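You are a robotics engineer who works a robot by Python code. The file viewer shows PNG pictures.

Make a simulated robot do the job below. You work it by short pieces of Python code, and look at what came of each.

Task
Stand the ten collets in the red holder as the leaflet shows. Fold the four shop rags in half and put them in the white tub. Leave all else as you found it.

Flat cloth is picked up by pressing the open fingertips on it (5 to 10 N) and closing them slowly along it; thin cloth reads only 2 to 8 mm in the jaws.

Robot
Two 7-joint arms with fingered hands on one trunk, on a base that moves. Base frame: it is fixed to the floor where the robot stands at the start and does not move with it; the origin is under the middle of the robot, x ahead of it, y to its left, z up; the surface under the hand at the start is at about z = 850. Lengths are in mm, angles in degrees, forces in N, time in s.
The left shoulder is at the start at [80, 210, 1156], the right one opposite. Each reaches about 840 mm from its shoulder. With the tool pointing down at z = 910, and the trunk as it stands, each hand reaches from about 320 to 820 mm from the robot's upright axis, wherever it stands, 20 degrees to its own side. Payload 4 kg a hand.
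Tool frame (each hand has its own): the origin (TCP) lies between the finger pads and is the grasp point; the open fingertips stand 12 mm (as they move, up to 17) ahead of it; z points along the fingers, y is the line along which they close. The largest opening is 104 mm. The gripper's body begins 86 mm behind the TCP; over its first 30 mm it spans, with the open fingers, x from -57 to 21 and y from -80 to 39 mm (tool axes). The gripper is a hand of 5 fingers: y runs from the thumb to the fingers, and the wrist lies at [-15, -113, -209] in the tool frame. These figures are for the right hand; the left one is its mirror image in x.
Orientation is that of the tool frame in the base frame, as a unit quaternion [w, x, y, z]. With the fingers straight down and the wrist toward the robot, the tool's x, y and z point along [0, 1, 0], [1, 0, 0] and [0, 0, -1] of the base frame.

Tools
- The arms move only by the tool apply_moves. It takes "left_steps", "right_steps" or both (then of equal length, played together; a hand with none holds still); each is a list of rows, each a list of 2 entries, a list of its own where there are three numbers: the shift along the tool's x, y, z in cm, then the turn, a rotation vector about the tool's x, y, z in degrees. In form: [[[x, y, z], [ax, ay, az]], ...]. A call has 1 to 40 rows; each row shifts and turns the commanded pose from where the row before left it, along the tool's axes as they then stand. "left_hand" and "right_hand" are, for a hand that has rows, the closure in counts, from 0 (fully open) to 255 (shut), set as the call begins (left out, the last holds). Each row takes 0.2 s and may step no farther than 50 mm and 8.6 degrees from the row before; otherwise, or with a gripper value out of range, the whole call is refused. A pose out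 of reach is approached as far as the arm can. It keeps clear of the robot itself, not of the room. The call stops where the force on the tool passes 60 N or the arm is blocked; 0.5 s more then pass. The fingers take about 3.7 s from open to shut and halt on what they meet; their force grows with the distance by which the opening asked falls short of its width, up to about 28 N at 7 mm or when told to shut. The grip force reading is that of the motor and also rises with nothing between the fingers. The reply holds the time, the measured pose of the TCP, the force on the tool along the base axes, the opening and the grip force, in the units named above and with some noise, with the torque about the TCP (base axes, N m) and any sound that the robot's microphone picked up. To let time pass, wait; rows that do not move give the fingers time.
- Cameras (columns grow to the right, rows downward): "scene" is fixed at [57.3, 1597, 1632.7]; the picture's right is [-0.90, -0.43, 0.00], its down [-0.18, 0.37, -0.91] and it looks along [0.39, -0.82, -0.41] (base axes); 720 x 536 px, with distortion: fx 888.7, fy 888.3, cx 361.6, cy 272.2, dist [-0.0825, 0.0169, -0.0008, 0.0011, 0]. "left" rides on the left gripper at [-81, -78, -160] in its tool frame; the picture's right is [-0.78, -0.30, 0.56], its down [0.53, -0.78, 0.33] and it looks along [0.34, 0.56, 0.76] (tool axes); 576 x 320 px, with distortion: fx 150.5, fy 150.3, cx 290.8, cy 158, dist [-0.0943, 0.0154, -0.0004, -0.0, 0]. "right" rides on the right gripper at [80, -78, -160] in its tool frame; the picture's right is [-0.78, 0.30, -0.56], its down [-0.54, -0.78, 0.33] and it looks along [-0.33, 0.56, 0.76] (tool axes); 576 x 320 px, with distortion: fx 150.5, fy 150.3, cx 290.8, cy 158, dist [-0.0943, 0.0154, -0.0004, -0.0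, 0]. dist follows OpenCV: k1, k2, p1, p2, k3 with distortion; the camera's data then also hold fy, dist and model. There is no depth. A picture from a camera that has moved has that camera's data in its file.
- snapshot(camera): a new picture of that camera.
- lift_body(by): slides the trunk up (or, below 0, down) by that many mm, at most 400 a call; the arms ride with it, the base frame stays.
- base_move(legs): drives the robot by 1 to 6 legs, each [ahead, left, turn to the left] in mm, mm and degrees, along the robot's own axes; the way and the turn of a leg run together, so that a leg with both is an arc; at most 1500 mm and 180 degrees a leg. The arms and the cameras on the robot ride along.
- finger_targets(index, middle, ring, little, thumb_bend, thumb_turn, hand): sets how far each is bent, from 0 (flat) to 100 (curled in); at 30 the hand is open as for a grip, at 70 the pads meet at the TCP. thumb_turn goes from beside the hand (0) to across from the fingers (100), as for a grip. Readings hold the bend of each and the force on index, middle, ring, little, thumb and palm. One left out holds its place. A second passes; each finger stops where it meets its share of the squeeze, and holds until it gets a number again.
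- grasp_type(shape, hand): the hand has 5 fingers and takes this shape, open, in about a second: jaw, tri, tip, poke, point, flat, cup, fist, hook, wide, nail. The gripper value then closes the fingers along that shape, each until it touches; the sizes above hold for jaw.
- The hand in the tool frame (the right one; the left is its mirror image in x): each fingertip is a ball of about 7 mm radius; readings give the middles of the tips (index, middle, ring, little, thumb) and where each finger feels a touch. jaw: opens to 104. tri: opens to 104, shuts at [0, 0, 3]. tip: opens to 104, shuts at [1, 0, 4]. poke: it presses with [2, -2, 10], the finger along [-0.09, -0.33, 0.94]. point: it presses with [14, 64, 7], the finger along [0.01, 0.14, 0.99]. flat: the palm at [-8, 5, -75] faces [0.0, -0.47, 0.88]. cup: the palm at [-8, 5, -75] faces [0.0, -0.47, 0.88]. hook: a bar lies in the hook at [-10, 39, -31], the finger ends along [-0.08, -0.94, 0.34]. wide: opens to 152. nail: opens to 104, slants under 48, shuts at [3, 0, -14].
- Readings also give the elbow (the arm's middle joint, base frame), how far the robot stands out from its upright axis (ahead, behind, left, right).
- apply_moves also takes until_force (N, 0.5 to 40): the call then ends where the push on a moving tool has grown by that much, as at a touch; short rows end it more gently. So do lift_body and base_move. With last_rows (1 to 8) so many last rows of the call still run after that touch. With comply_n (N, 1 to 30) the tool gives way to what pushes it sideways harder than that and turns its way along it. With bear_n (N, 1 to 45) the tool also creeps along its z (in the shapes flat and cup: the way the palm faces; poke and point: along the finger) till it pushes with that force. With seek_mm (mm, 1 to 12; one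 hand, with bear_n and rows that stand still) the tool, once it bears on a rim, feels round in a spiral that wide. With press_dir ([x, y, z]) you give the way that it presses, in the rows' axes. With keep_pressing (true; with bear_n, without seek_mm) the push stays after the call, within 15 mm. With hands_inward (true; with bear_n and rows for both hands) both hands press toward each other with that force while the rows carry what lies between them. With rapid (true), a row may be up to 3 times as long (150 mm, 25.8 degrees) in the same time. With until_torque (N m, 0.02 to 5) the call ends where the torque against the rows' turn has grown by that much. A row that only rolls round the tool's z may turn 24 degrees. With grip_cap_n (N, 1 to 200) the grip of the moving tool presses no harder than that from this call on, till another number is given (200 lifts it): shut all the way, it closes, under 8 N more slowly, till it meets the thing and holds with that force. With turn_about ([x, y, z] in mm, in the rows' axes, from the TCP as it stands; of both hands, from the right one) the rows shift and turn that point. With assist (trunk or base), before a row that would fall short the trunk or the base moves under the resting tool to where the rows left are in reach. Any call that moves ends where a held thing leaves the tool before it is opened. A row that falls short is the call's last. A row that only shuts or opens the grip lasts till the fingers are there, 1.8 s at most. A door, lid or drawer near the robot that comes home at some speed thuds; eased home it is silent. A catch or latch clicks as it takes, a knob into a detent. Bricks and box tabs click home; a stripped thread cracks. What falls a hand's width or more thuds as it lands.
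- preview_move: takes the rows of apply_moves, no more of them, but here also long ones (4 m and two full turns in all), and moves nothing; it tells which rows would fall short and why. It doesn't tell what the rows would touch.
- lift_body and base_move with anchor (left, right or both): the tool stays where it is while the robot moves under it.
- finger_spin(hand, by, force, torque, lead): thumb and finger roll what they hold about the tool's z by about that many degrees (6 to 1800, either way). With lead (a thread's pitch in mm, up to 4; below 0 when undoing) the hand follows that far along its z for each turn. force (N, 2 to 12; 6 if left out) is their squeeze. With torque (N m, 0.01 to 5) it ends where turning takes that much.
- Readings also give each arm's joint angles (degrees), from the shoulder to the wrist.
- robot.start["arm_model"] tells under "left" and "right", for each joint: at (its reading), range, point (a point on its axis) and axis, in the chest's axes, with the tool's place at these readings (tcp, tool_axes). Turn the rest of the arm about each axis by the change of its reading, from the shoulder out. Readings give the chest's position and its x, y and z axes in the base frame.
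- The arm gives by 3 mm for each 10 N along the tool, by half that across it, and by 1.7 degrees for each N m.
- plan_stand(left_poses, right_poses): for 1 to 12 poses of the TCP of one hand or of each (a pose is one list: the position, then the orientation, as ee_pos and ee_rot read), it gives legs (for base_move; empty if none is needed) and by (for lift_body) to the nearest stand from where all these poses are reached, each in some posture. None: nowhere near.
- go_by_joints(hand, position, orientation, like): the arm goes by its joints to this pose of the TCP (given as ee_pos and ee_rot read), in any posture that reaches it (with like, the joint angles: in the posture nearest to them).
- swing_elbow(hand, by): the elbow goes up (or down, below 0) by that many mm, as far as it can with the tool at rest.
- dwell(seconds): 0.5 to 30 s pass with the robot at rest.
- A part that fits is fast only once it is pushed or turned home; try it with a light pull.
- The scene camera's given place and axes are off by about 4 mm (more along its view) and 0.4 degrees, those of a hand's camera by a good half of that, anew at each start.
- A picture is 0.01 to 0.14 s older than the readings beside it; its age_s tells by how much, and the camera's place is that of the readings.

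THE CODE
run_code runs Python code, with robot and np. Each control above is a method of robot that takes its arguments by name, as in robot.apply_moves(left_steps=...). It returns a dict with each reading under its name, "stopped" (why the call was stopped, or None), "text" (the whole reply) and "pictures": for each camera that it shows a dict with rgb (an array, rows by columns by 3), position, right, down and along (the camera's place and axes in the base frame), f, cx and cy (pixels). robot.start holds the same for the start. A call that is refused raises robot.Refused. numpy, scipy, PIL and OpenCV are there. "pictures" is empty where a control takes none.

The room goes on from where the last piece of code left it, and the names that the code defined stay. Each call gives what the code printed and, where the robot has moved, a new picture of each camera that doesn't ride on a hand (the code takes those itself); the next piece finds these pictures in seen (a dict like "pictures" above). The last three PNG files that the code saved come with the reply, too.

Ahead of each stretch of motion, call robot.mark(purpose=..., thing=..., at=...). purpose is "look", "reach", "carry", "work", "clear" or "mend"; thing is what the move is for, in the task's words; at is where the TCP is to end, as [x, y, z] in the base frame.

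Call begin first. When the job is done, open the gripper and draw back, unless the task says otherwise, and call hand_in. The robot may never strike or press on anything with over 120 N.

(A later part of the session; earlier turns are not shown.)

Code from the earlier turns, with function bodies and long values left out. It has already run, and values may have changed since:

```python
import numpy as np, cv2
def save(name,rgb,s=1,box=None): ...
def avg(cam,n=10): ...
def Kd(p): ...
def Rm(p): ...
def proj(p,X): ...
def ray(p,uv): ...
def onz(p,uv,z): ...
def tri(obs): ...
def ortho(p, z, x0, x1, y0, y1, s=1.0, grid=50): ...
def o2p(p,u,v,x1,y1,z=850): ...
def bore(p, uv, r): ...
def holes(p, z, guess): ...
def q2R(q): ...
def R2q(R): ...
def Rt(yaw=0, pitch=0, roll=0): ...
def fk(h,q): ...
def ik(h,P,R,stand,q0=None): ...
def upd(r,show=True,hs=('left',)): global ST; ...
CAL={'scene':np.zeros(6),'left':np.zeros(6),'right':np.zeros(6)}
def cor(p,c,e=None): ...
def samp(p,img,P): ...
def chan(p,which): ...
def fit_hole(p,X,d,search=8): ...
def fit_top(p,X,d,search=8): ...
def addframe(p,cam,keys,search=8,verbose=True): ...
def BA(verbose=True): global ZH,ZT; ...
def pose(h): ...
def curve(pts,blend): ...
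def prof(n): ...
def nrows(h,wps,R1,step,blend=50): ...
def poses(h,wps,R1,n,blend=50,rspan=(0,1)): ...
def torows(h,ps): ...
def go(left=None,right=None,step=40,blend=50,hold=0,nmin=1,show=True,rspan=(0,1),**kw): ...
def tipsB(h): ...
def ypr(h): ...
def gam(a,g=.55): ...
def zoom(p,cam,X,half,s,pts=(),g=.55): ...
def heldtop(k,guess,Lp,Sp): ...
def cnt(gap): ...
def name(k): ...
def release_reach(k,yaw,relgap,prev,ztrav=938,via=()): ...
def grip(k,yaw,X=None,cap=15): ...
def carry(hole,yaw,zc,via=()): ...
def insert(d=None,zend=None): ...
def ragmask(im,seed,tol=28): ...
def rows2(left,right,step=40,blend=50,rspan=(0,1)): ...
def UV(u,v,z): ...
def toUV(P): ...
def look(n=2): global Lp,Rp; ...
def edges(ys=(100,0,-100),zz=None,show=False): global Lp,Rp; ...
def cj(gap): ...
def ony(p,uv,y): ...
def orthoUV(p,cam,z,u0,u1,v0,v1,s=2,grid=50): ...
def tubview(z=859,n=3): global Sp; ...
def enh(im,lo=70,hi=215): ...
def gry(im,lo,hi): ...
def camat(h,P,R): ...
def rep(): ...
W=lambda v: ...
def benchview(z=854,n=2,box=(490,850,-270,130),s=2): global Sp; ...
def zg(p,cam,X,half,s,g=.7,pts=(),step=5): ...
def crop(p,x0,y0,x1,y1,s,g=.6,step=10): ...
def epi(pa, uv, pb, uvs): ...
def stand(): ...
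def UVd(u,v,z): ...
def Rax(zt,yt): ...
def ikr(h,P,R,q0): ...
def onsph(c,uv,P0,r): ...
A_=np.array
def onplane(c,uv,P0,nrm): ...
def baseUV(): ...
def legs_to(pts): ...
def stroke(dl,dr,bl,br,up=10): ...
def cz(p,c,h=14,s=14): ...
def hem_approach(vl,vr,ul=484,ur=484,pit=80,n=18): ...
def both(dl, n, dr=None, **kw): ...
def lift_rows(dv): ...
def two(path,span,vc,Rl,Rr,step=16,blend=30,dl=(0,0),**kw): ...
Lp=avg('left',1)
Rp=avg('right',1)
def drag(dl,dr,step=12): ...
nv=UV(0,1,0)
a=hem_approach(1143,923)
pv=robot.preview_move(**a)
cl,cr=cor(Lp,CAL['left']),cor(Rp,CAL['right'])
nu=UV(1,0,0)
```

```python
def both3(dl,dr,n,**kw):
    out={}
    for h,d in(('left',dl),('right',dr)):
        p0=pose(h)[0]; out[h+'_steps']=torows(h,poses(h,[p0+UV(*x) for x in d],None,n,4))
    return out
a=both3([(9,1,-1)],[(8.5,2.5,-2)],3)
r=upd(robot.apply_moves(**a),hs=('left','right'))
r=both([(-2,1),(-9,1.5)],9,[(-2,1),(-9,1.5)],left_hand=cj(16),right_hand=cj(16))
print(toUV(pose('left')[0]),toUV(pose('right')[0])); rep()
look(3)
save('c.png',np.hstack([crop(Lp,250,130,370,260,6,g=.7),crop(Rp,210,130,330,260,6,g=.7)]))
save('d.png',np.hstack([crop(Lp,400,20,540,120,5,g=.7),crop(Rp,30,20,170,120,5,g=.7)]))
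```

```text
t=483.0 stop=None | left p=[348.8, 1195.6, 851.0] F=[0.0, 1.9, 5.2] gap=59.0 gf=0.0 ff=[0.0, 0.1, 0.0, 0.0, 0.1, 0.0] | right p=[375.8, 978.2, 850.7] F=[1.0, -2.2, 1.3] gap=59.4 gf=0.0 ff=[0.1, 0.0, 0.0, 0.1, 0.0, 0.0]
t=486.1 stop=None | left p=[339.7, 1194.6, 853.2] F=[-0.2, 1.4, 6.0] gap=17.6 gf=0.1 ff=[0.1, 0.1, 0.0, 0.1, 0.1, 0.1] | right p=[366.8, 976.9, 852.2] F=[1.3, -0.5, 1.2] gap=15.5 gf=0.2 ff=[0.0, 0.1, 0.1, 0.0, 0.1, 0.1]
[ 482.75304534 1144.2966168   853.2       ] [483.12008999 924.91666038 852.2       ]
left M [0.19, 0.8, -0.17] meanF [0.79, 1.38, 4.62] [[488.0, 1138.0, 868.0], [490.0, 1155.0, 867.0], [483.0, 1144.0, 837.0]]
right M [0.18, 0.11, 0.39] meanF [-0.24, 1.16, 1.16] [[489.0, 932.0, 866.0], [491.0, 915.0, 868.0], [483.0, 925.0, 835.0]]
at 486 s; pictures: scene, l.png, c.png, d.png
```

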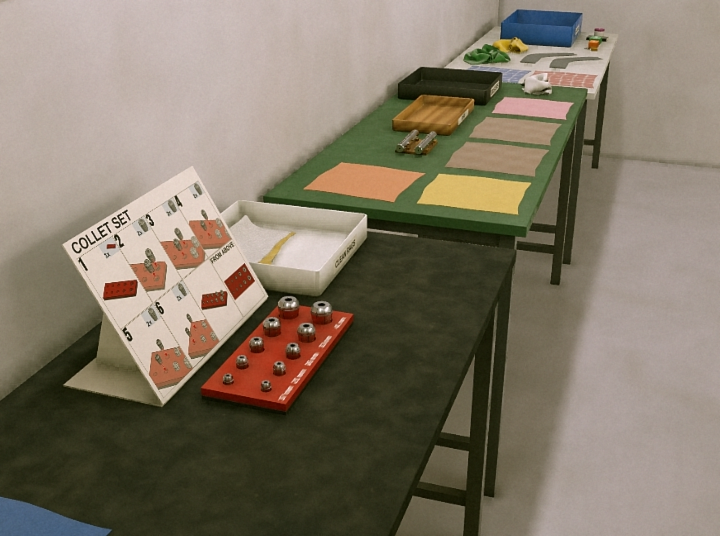

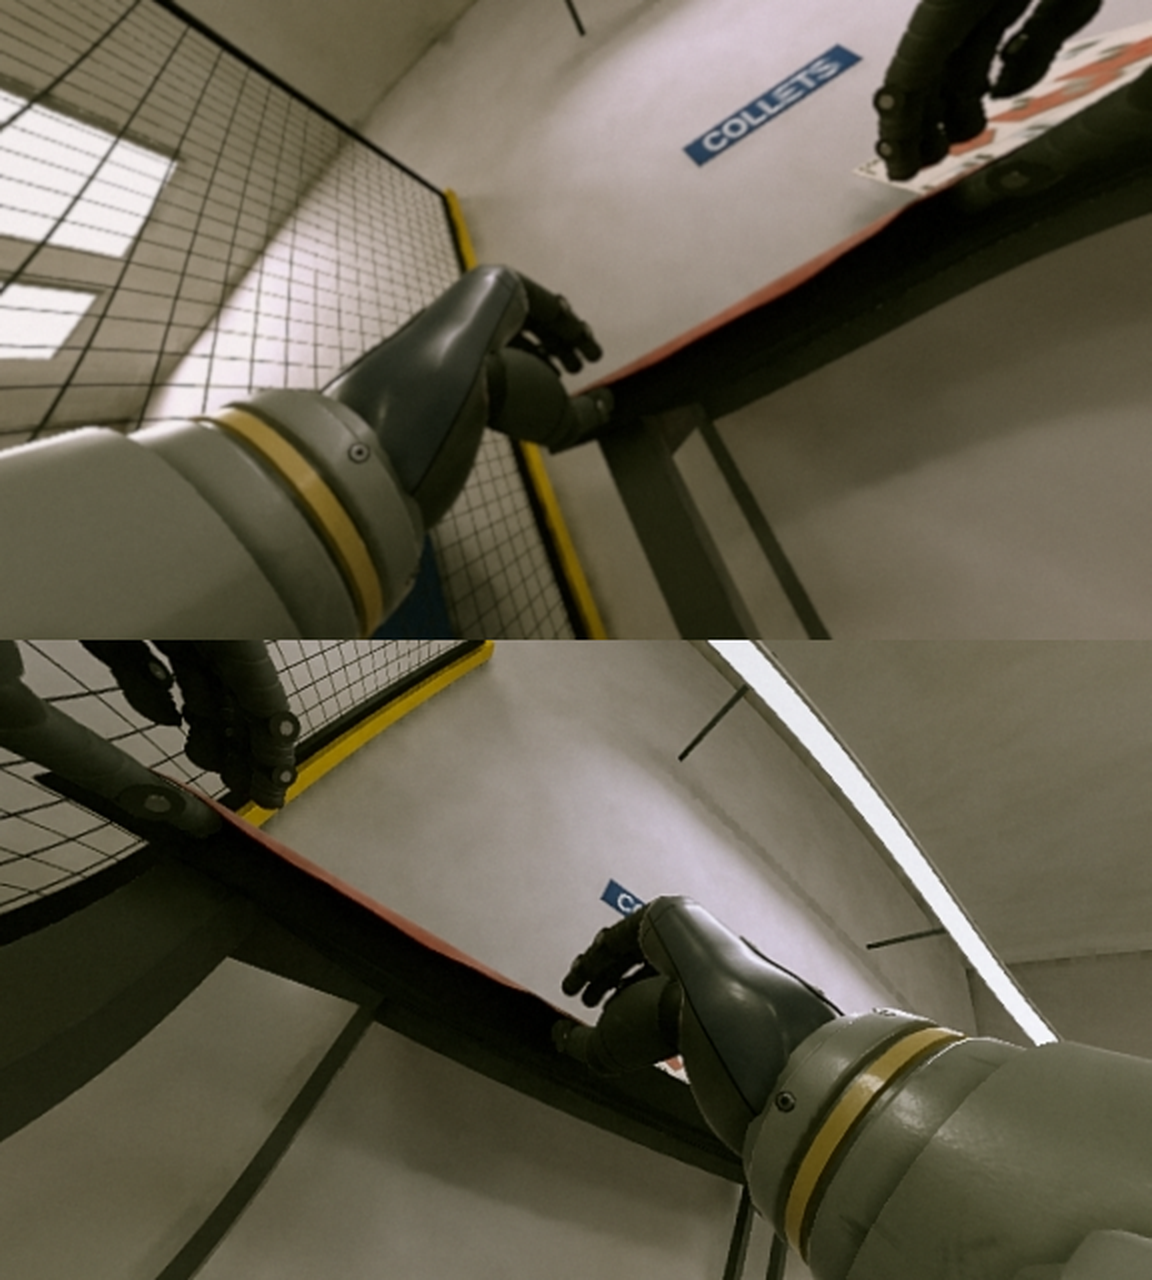

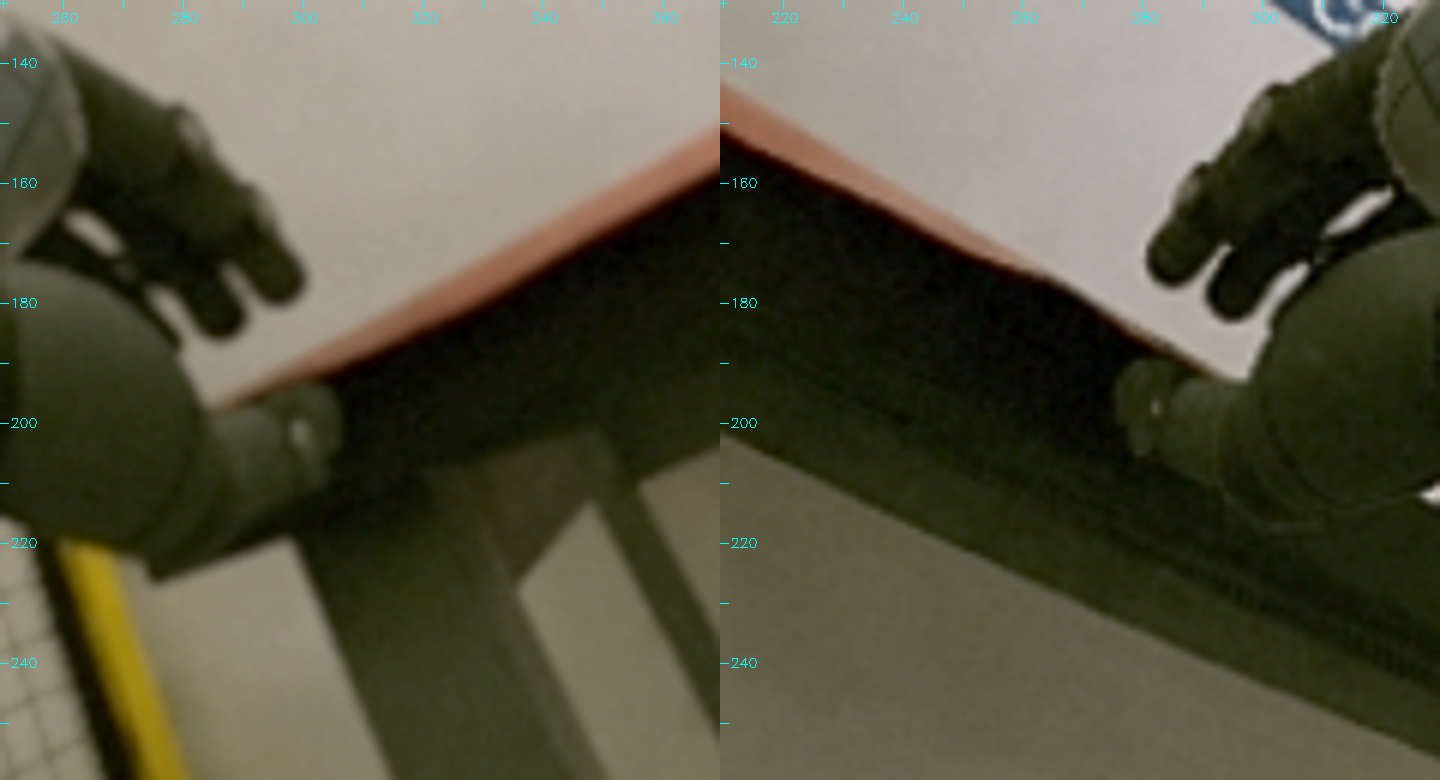

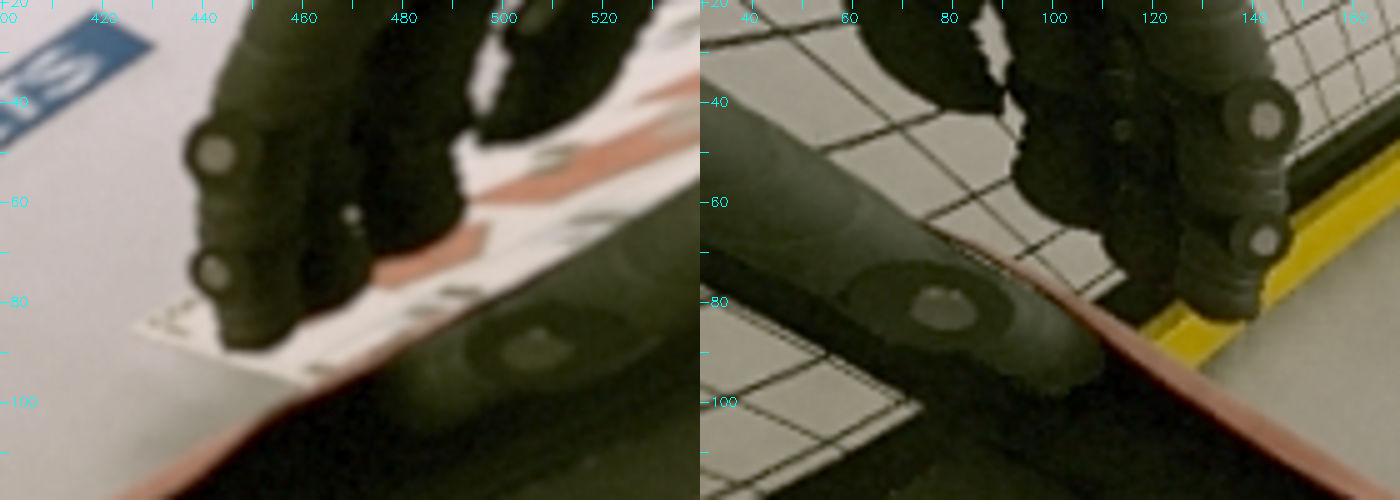

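```python
r=both([(-1,2)],3,[(-1.5,2.5)],left_hand=255,right_hand=255,grip_cap_n=10)
print(toUV(pose('left')[0]),toUV(pose('right')[0]))
if not r['stopped']:
    a=lift_rows(-88)
    print(len(a['left_steps']), max(np.linalg.norm(x[1]) for k in a for x in a[k]), max(np.linalg.norm(x[0]) for k in a for x in a[k]))
    pv=robot.preview_move(**a); print(pv['text'][:200])
look(3)
save('d.png',np.hstack([crop(Lp,400,20,540,120,5,g=.7),crop(Rp,30,20,170,120,5,g=.7)]))
```

```text
t=488.3 stop=None | left p=[339.2, 1194.5, 854.7] F=[0.0, 0.9, 5.8] gap=0.0 gf=9.8 ff=[0.0, 0.1, 0.1, 0.0, 0.1, 0.0] | right p=[365.7, 976.8, 854.6] F=[-0.2, -0.3, 3.0] gap=0.0 gf=10.4 ff=[0.0, 0.0, 0.1, 0.0, 0.1, 0.1]
[ 482.24458533 1144.25829685  854.7       ] [482.01610229 924.95146204 854.6       ]
15 3.7675555815409014 2.6475223889516024
every row is in reach
left fingertips at the last pose, as now bent (base frame): [[350.0, 1096.0, 1179.0], [347.0, 1114.0, 1177.0], [342.0, 1131.0, 1181.0], [339.0, 1145.0, 1193.0], [340.0, 1102.0, 1
at 488 s; pictures: scene, l.png, d.png
```

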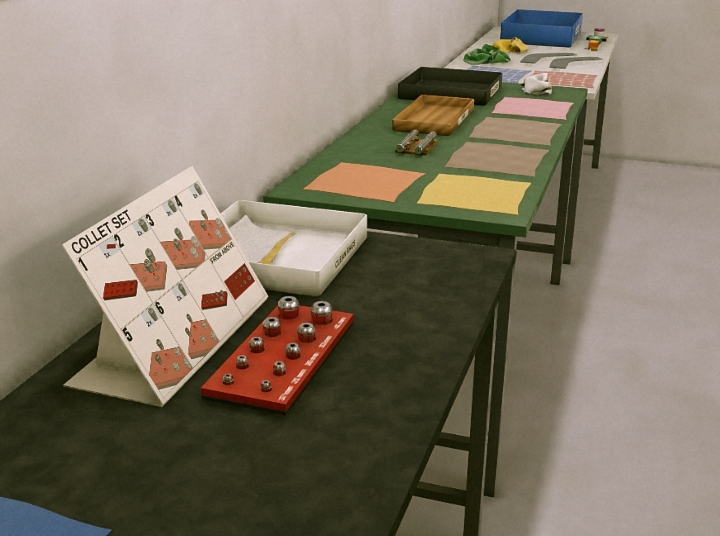

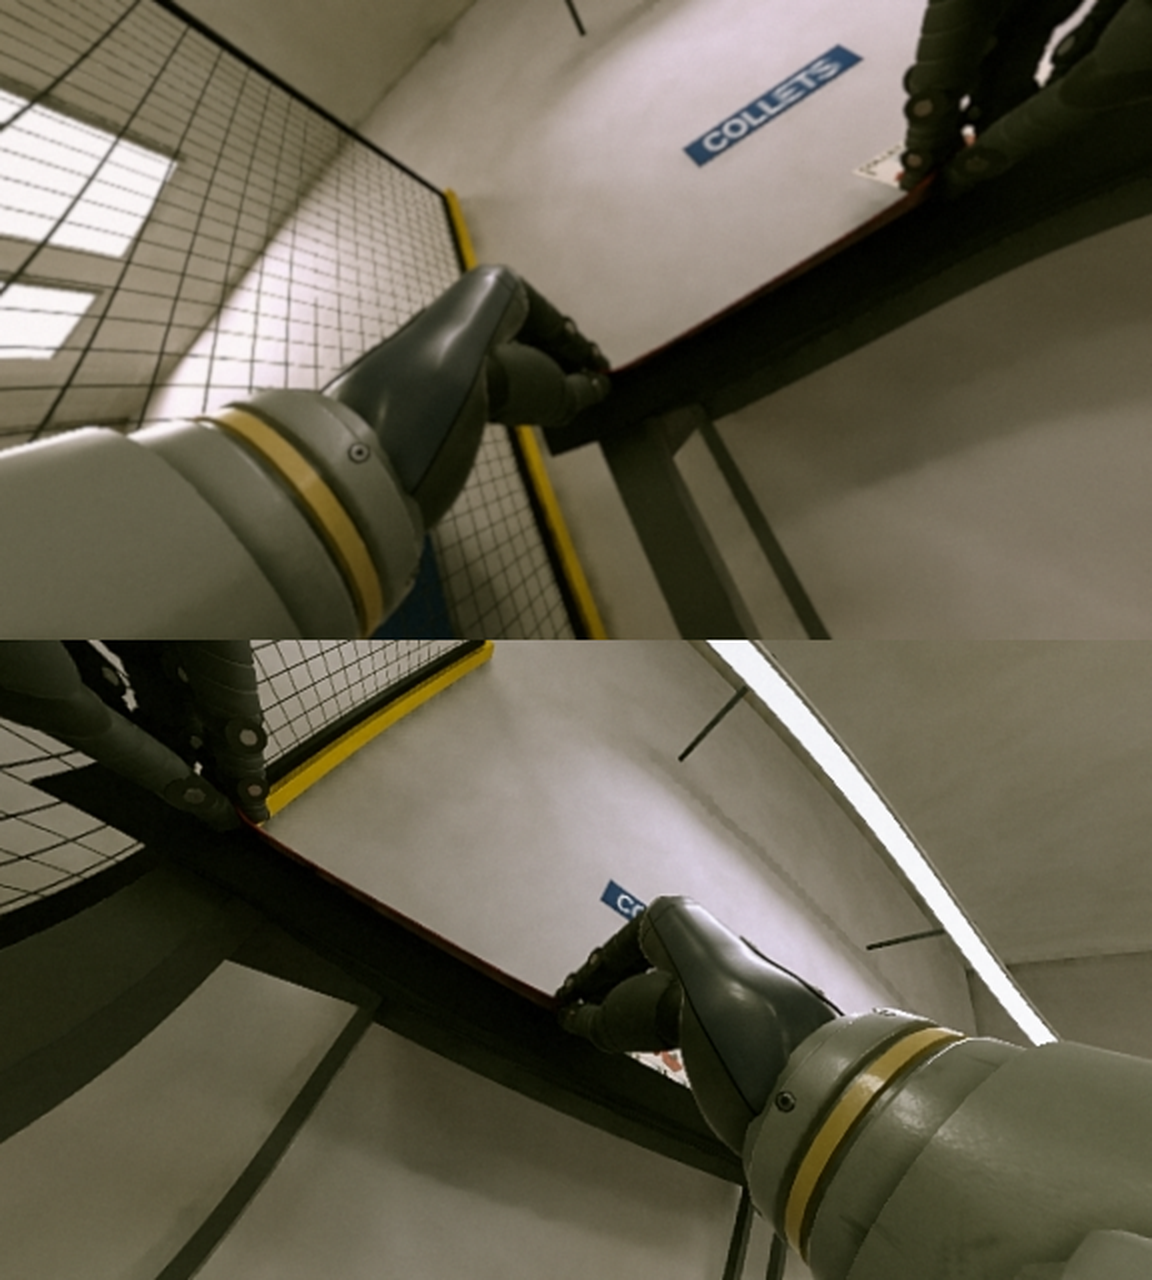

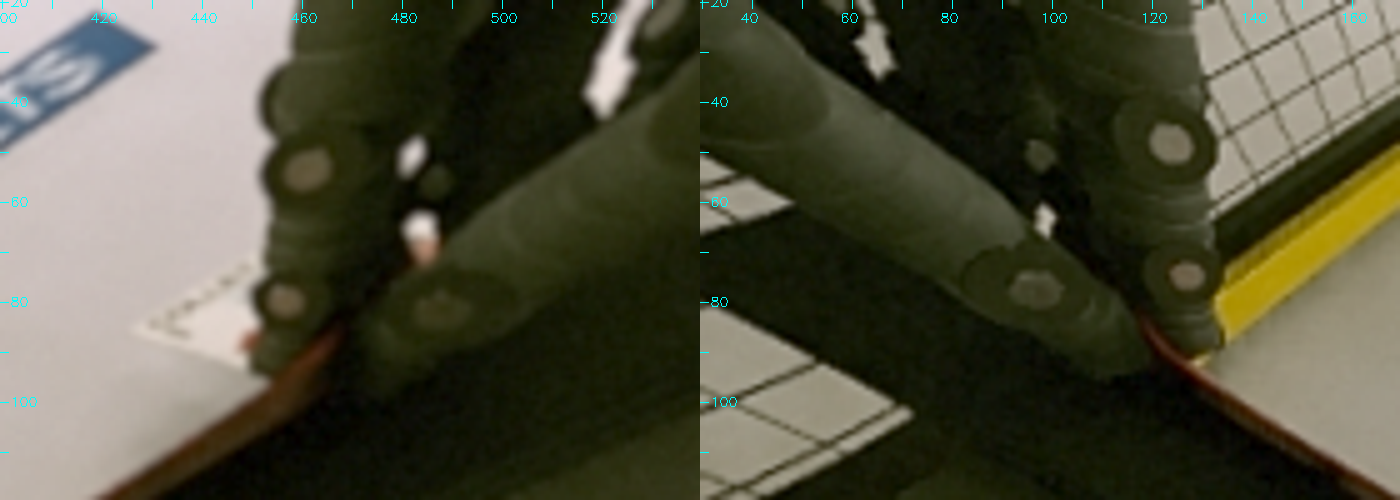

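```python
robot.mark(purpose='carry',thing='red shop rag',at=UV(875,26,1123).tolist())
r=upd(robot.apply_moves(**a),hs=('left','right'))
print(toUV(pose('left')[0]),toUV(pose('right')[0]))
look(3)
save('d.png',np.hstack([crop(Lp,400,20,540,120,5,g=.7),crop(Rp,30,20,170,120,5,g=.7)]))
```

```text
t=492.4 stop=None | left p=[345.0, 1103.0, 1181.1] F=[0.2, 2.6, 3.6] gap=0.0 gf=9.7 ff=[0.0, 0.1, 0.0, 0.0, 0.0, 0.1] | right p=[371.5, 888.6, 1181.9] F=[1.3, -0.7, 1.2] gap=0.0 gf=10.3 ff=[0.1, 0.1, 0.1, 0.0, 0.1, 0.0]
[ 476.85030809 1052.73348179 1181.1       ] [ 477.02399388  836.70204927 1181.9       ]
at 493 s; pictures: scene, l.png, d.png
```

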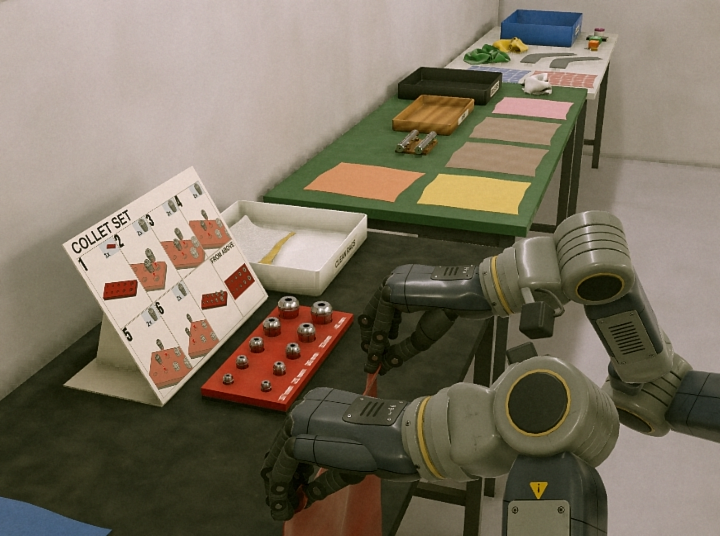

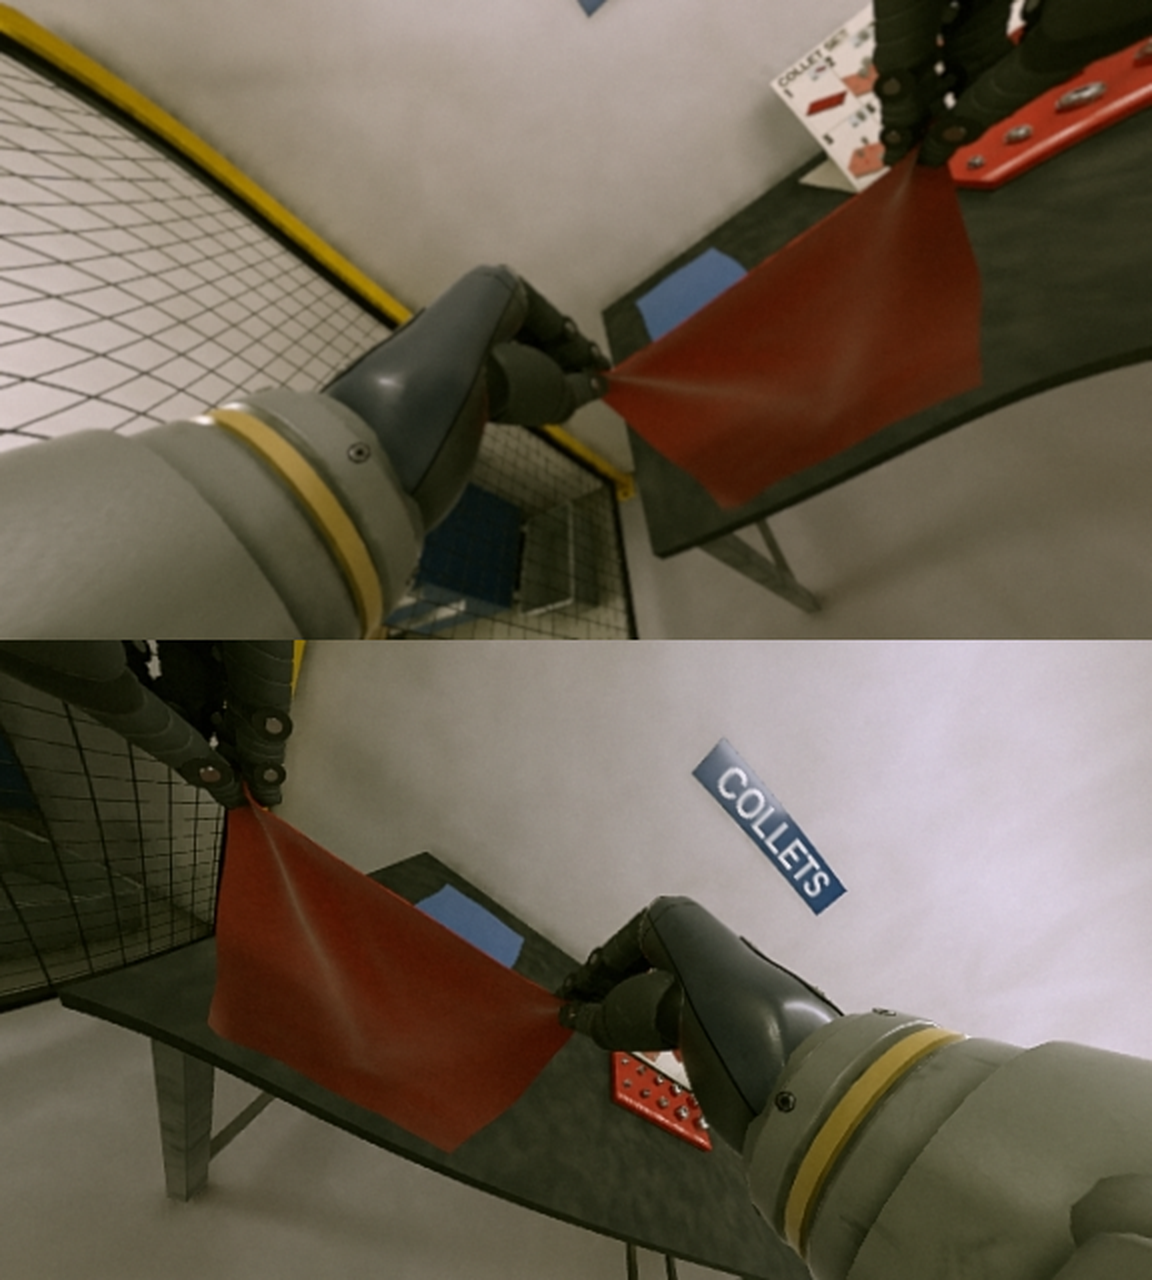

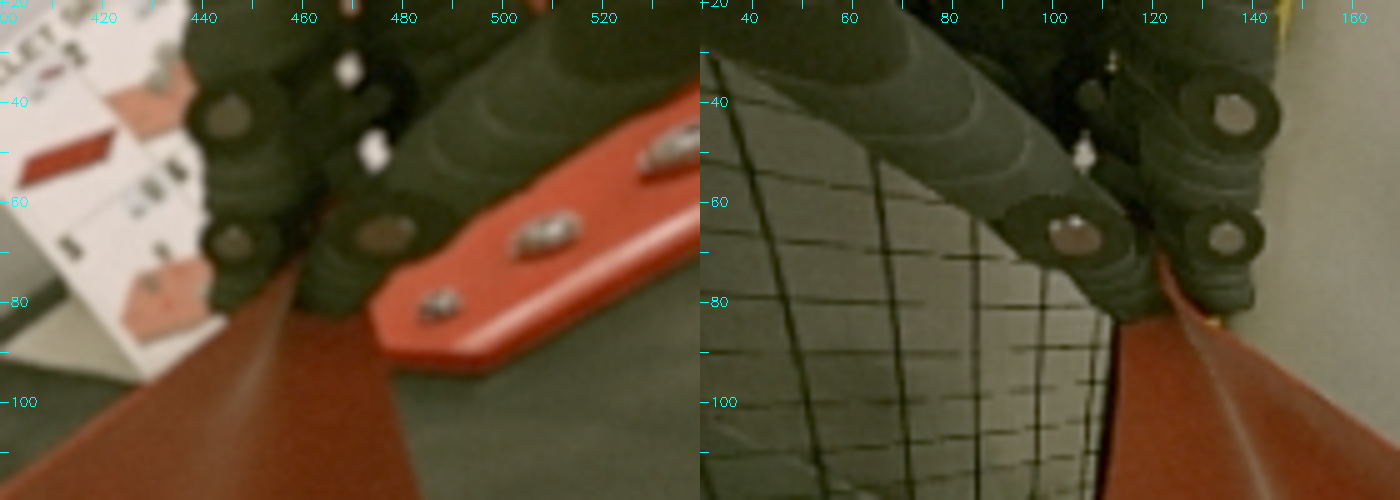

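```python
look(3)
cl,cr=cor(Lp,CAL['left']),cor(Rp,CAL['right'])
save('c.png',np.vstack([np.hstack([cz(Lp,(362,253)),cz(Rp,(104,192))]),np.hstack([cz(Lp,(491,192)),cz(Rp,(226,256))])]))
for nm,a_,b_ in (('L',(362,253),(104,192)),('R',(490.5,191.5),(226,256))):
    X,e=tri([(cl,A_(a_)),(cr,A_(b_))]); print(nm,toUV(X).round(1),e)
```

```text
L [ 482.  1063.3  940.5] [array([-0., -0.]), array([-0.,  0.])]
R [480.9 809.  932. ] [array([-0.3, -0.2]), array([-0.1,  0.2])]
at 493 s; pictures: l.png, c.png
```

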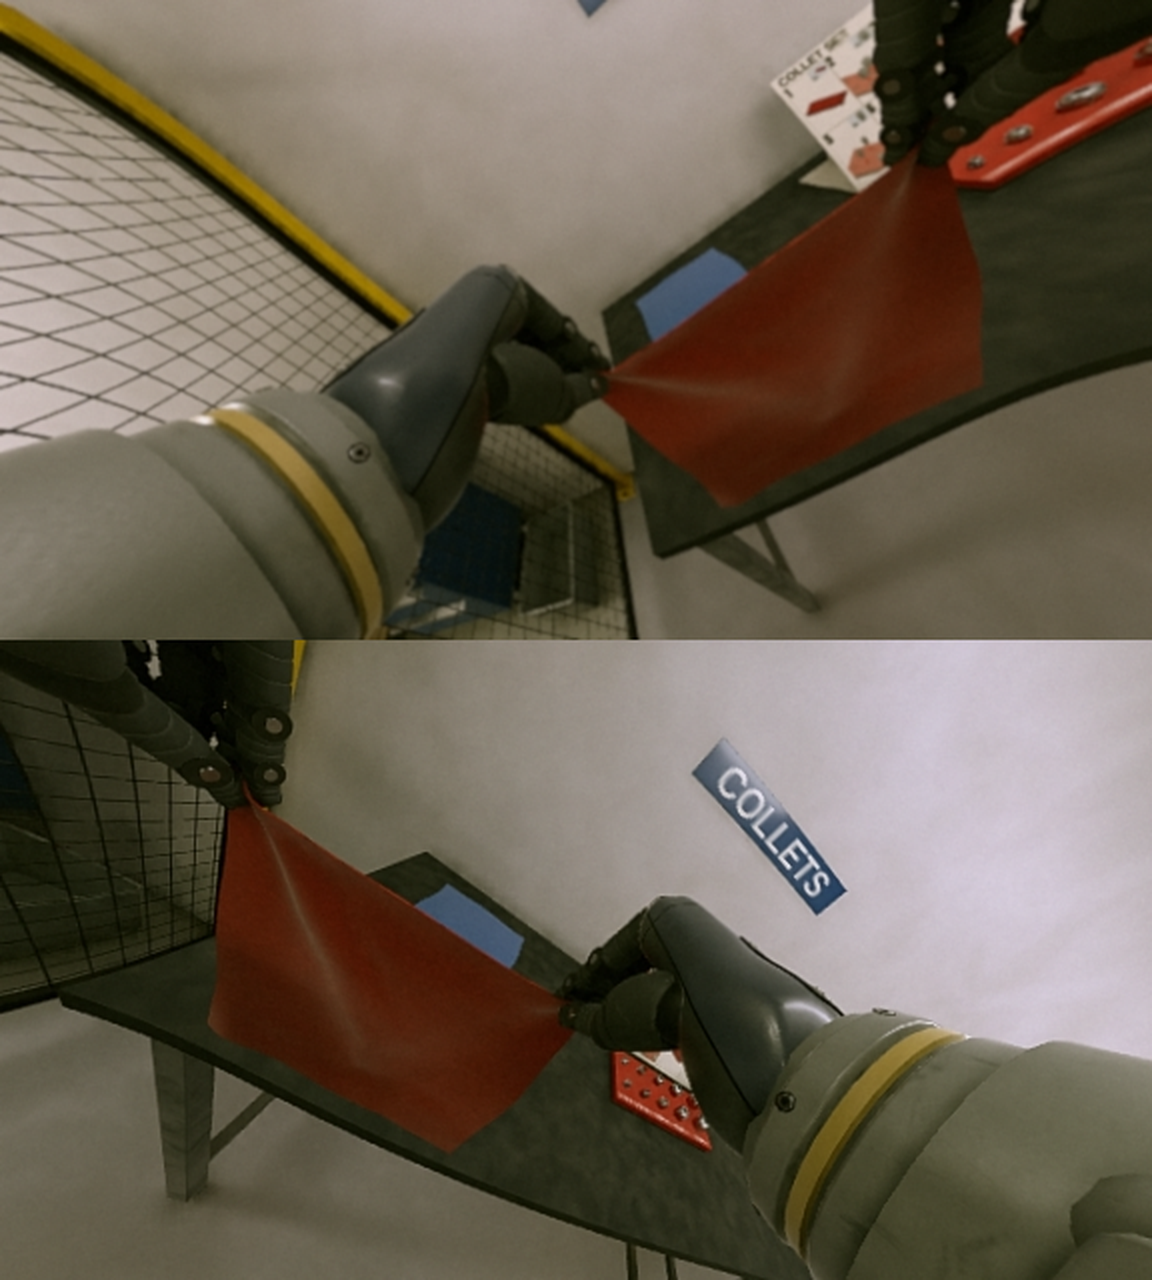

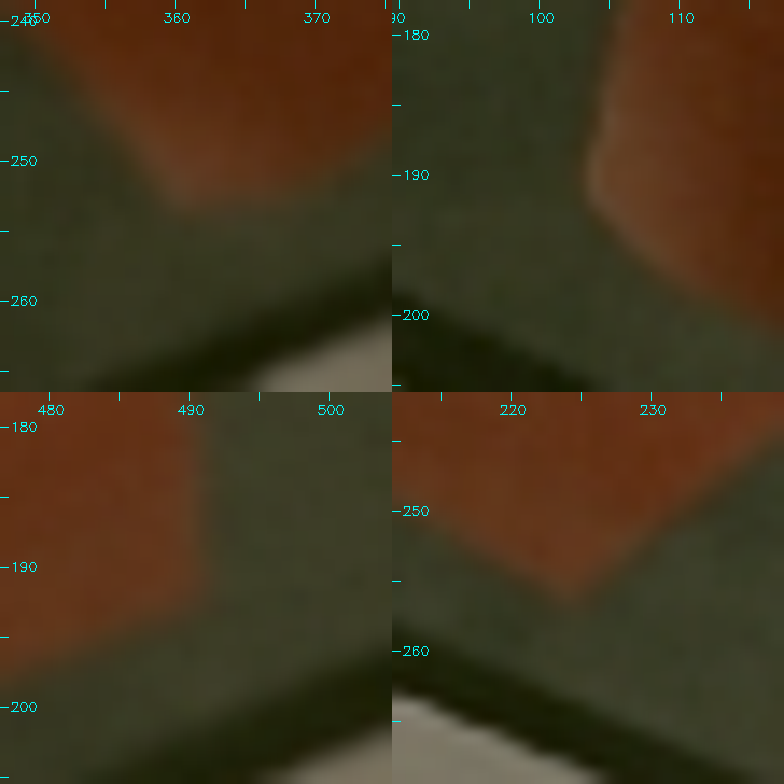

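```python
legs=[[float(x) for x in l] for l in legs_to([(205,-9)])]; print(legs)
r=upd(robot.base_move(legs=legs),hs=('left','right'))
print(baseUV(),toUV(pose('left')[0]),toUV(pose('right')[0]))
look(3); Sp=avg('scene',3)
save('b.png',zoom(Sp,'scene',UV(850,-80,1010),130,4,[],.9))
```

```text
[[304.8, -1027.7, 0.0]]
t=498.3 stop=None | left p=[784.3, 132.3, 1181.0] F=[0.8, 0.0, 4.6] gap=0.0 gf=10.3 ff=[0.0, 0.0, 0.0, 0.0, 0.0, 0.0] | right p=[811.7, -82.2, 1181.7] F=[0.1, 0.9, 0.9] gap=0.0 gf=10.2 ff=[0.0, 0.0, 0.1, 0.0, 0.0, 0.0]
(array([208.24095184,  -5.01557339]), 1.0) [ 794.57726086   35.73172983 1181.        ] [ 795.63205126 -180.50863971 1181.7       ]
at 499 s; pictures: scene, l.png, b.png
```

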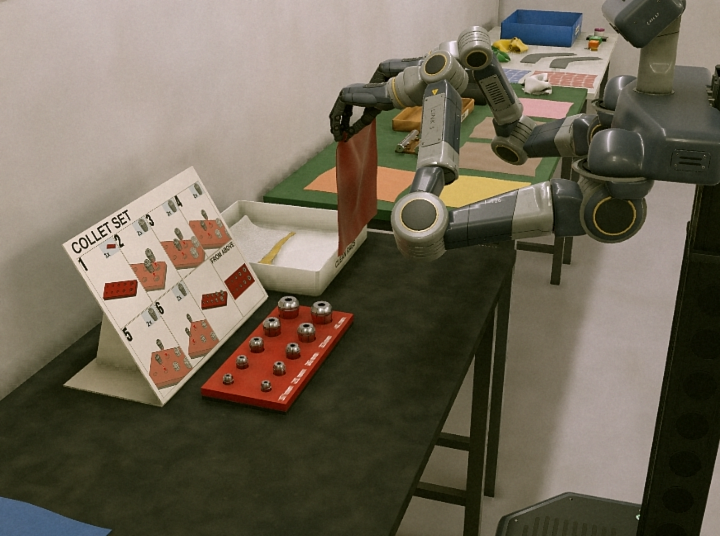

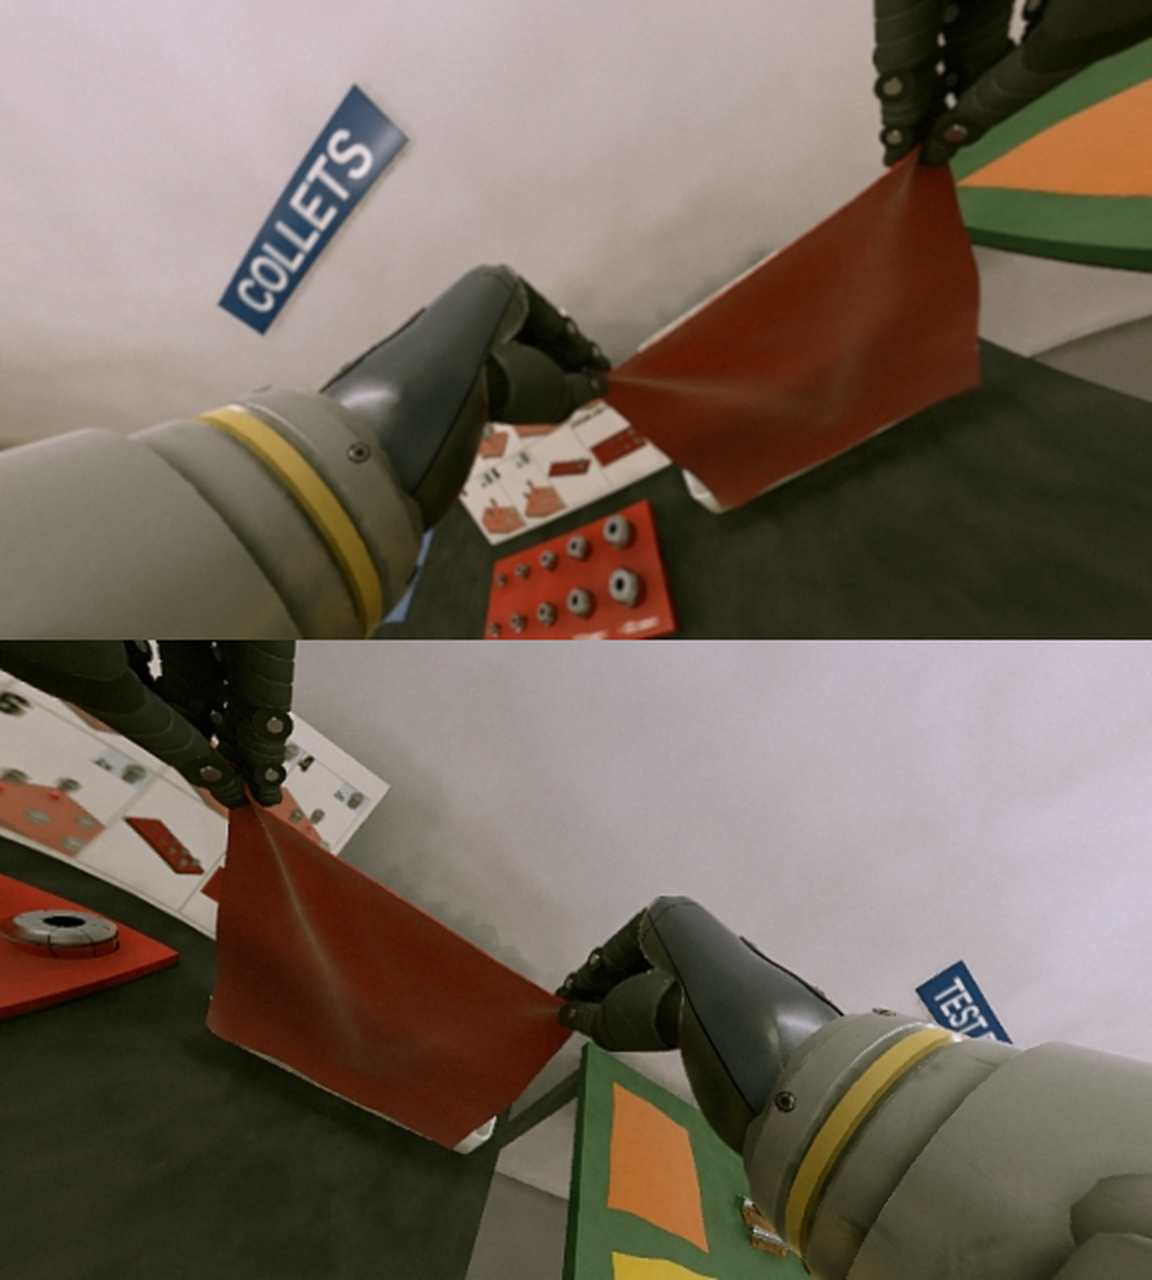

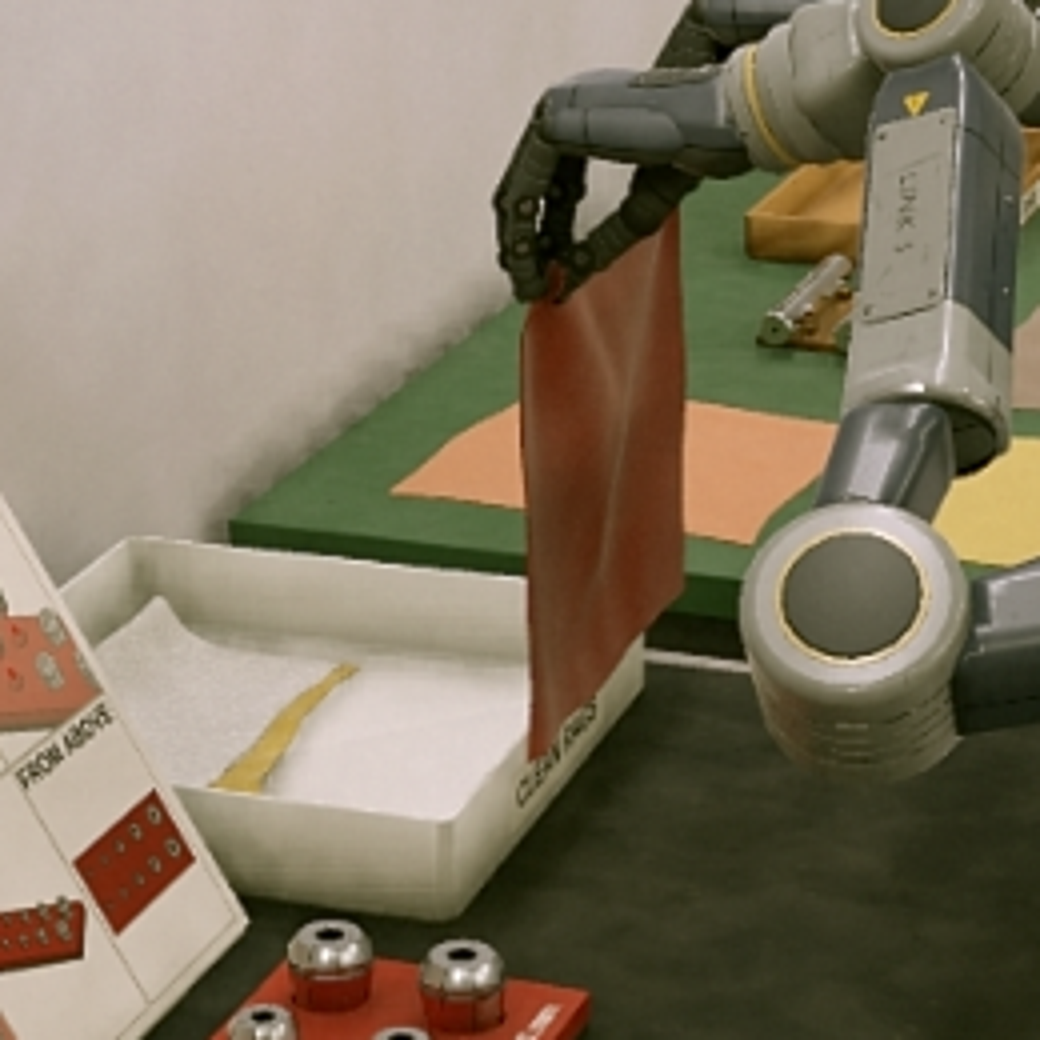

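```python
span=218.3; VC=-79
robot.mark(purpose='work',thing='red shop rag',at=UV(916,30,1093).tolist())
Rl,Rr=Rt(5,28,0),Rt(10,28,0)
a=two([(858,1178),(868,1130),(874,1110),(916,1093)],span,VC,Rl,Rr,step=16,blend=25)
r=upd(robot.apply_moves(**a),hs=('left','right'))
print(toUV(pose('left')[0]),toUV(pose('right')[0]))
tubview(858)
save('b.png',zoom(Sp,'scene',UV(900,-80,970),110,5,[],.9))
```

```text
t=502.2 stop=None | left p=[905.2, 142.1, 1093.0] F=[-0.1, 0.3, 2.9] gap=0.0 gf=10.1 ff=[0.1, 0.0, 0.0, 0.0, 0.0, 0.0] | right p=[931.2, -74.2, 1092.9] F=[-0.4, 0.6, 0.3] gap=0.0 gf=10.1 ff=[0.0, 0.0, 0.0, 0.0, 0.0, 0.0]
[ 915.77041016   30.7246785  1093.        ] [ 915.21627113 -187.13165703 1092.9       ]
at 503 s; pictures: scene, l.png, a.png, b.png
```

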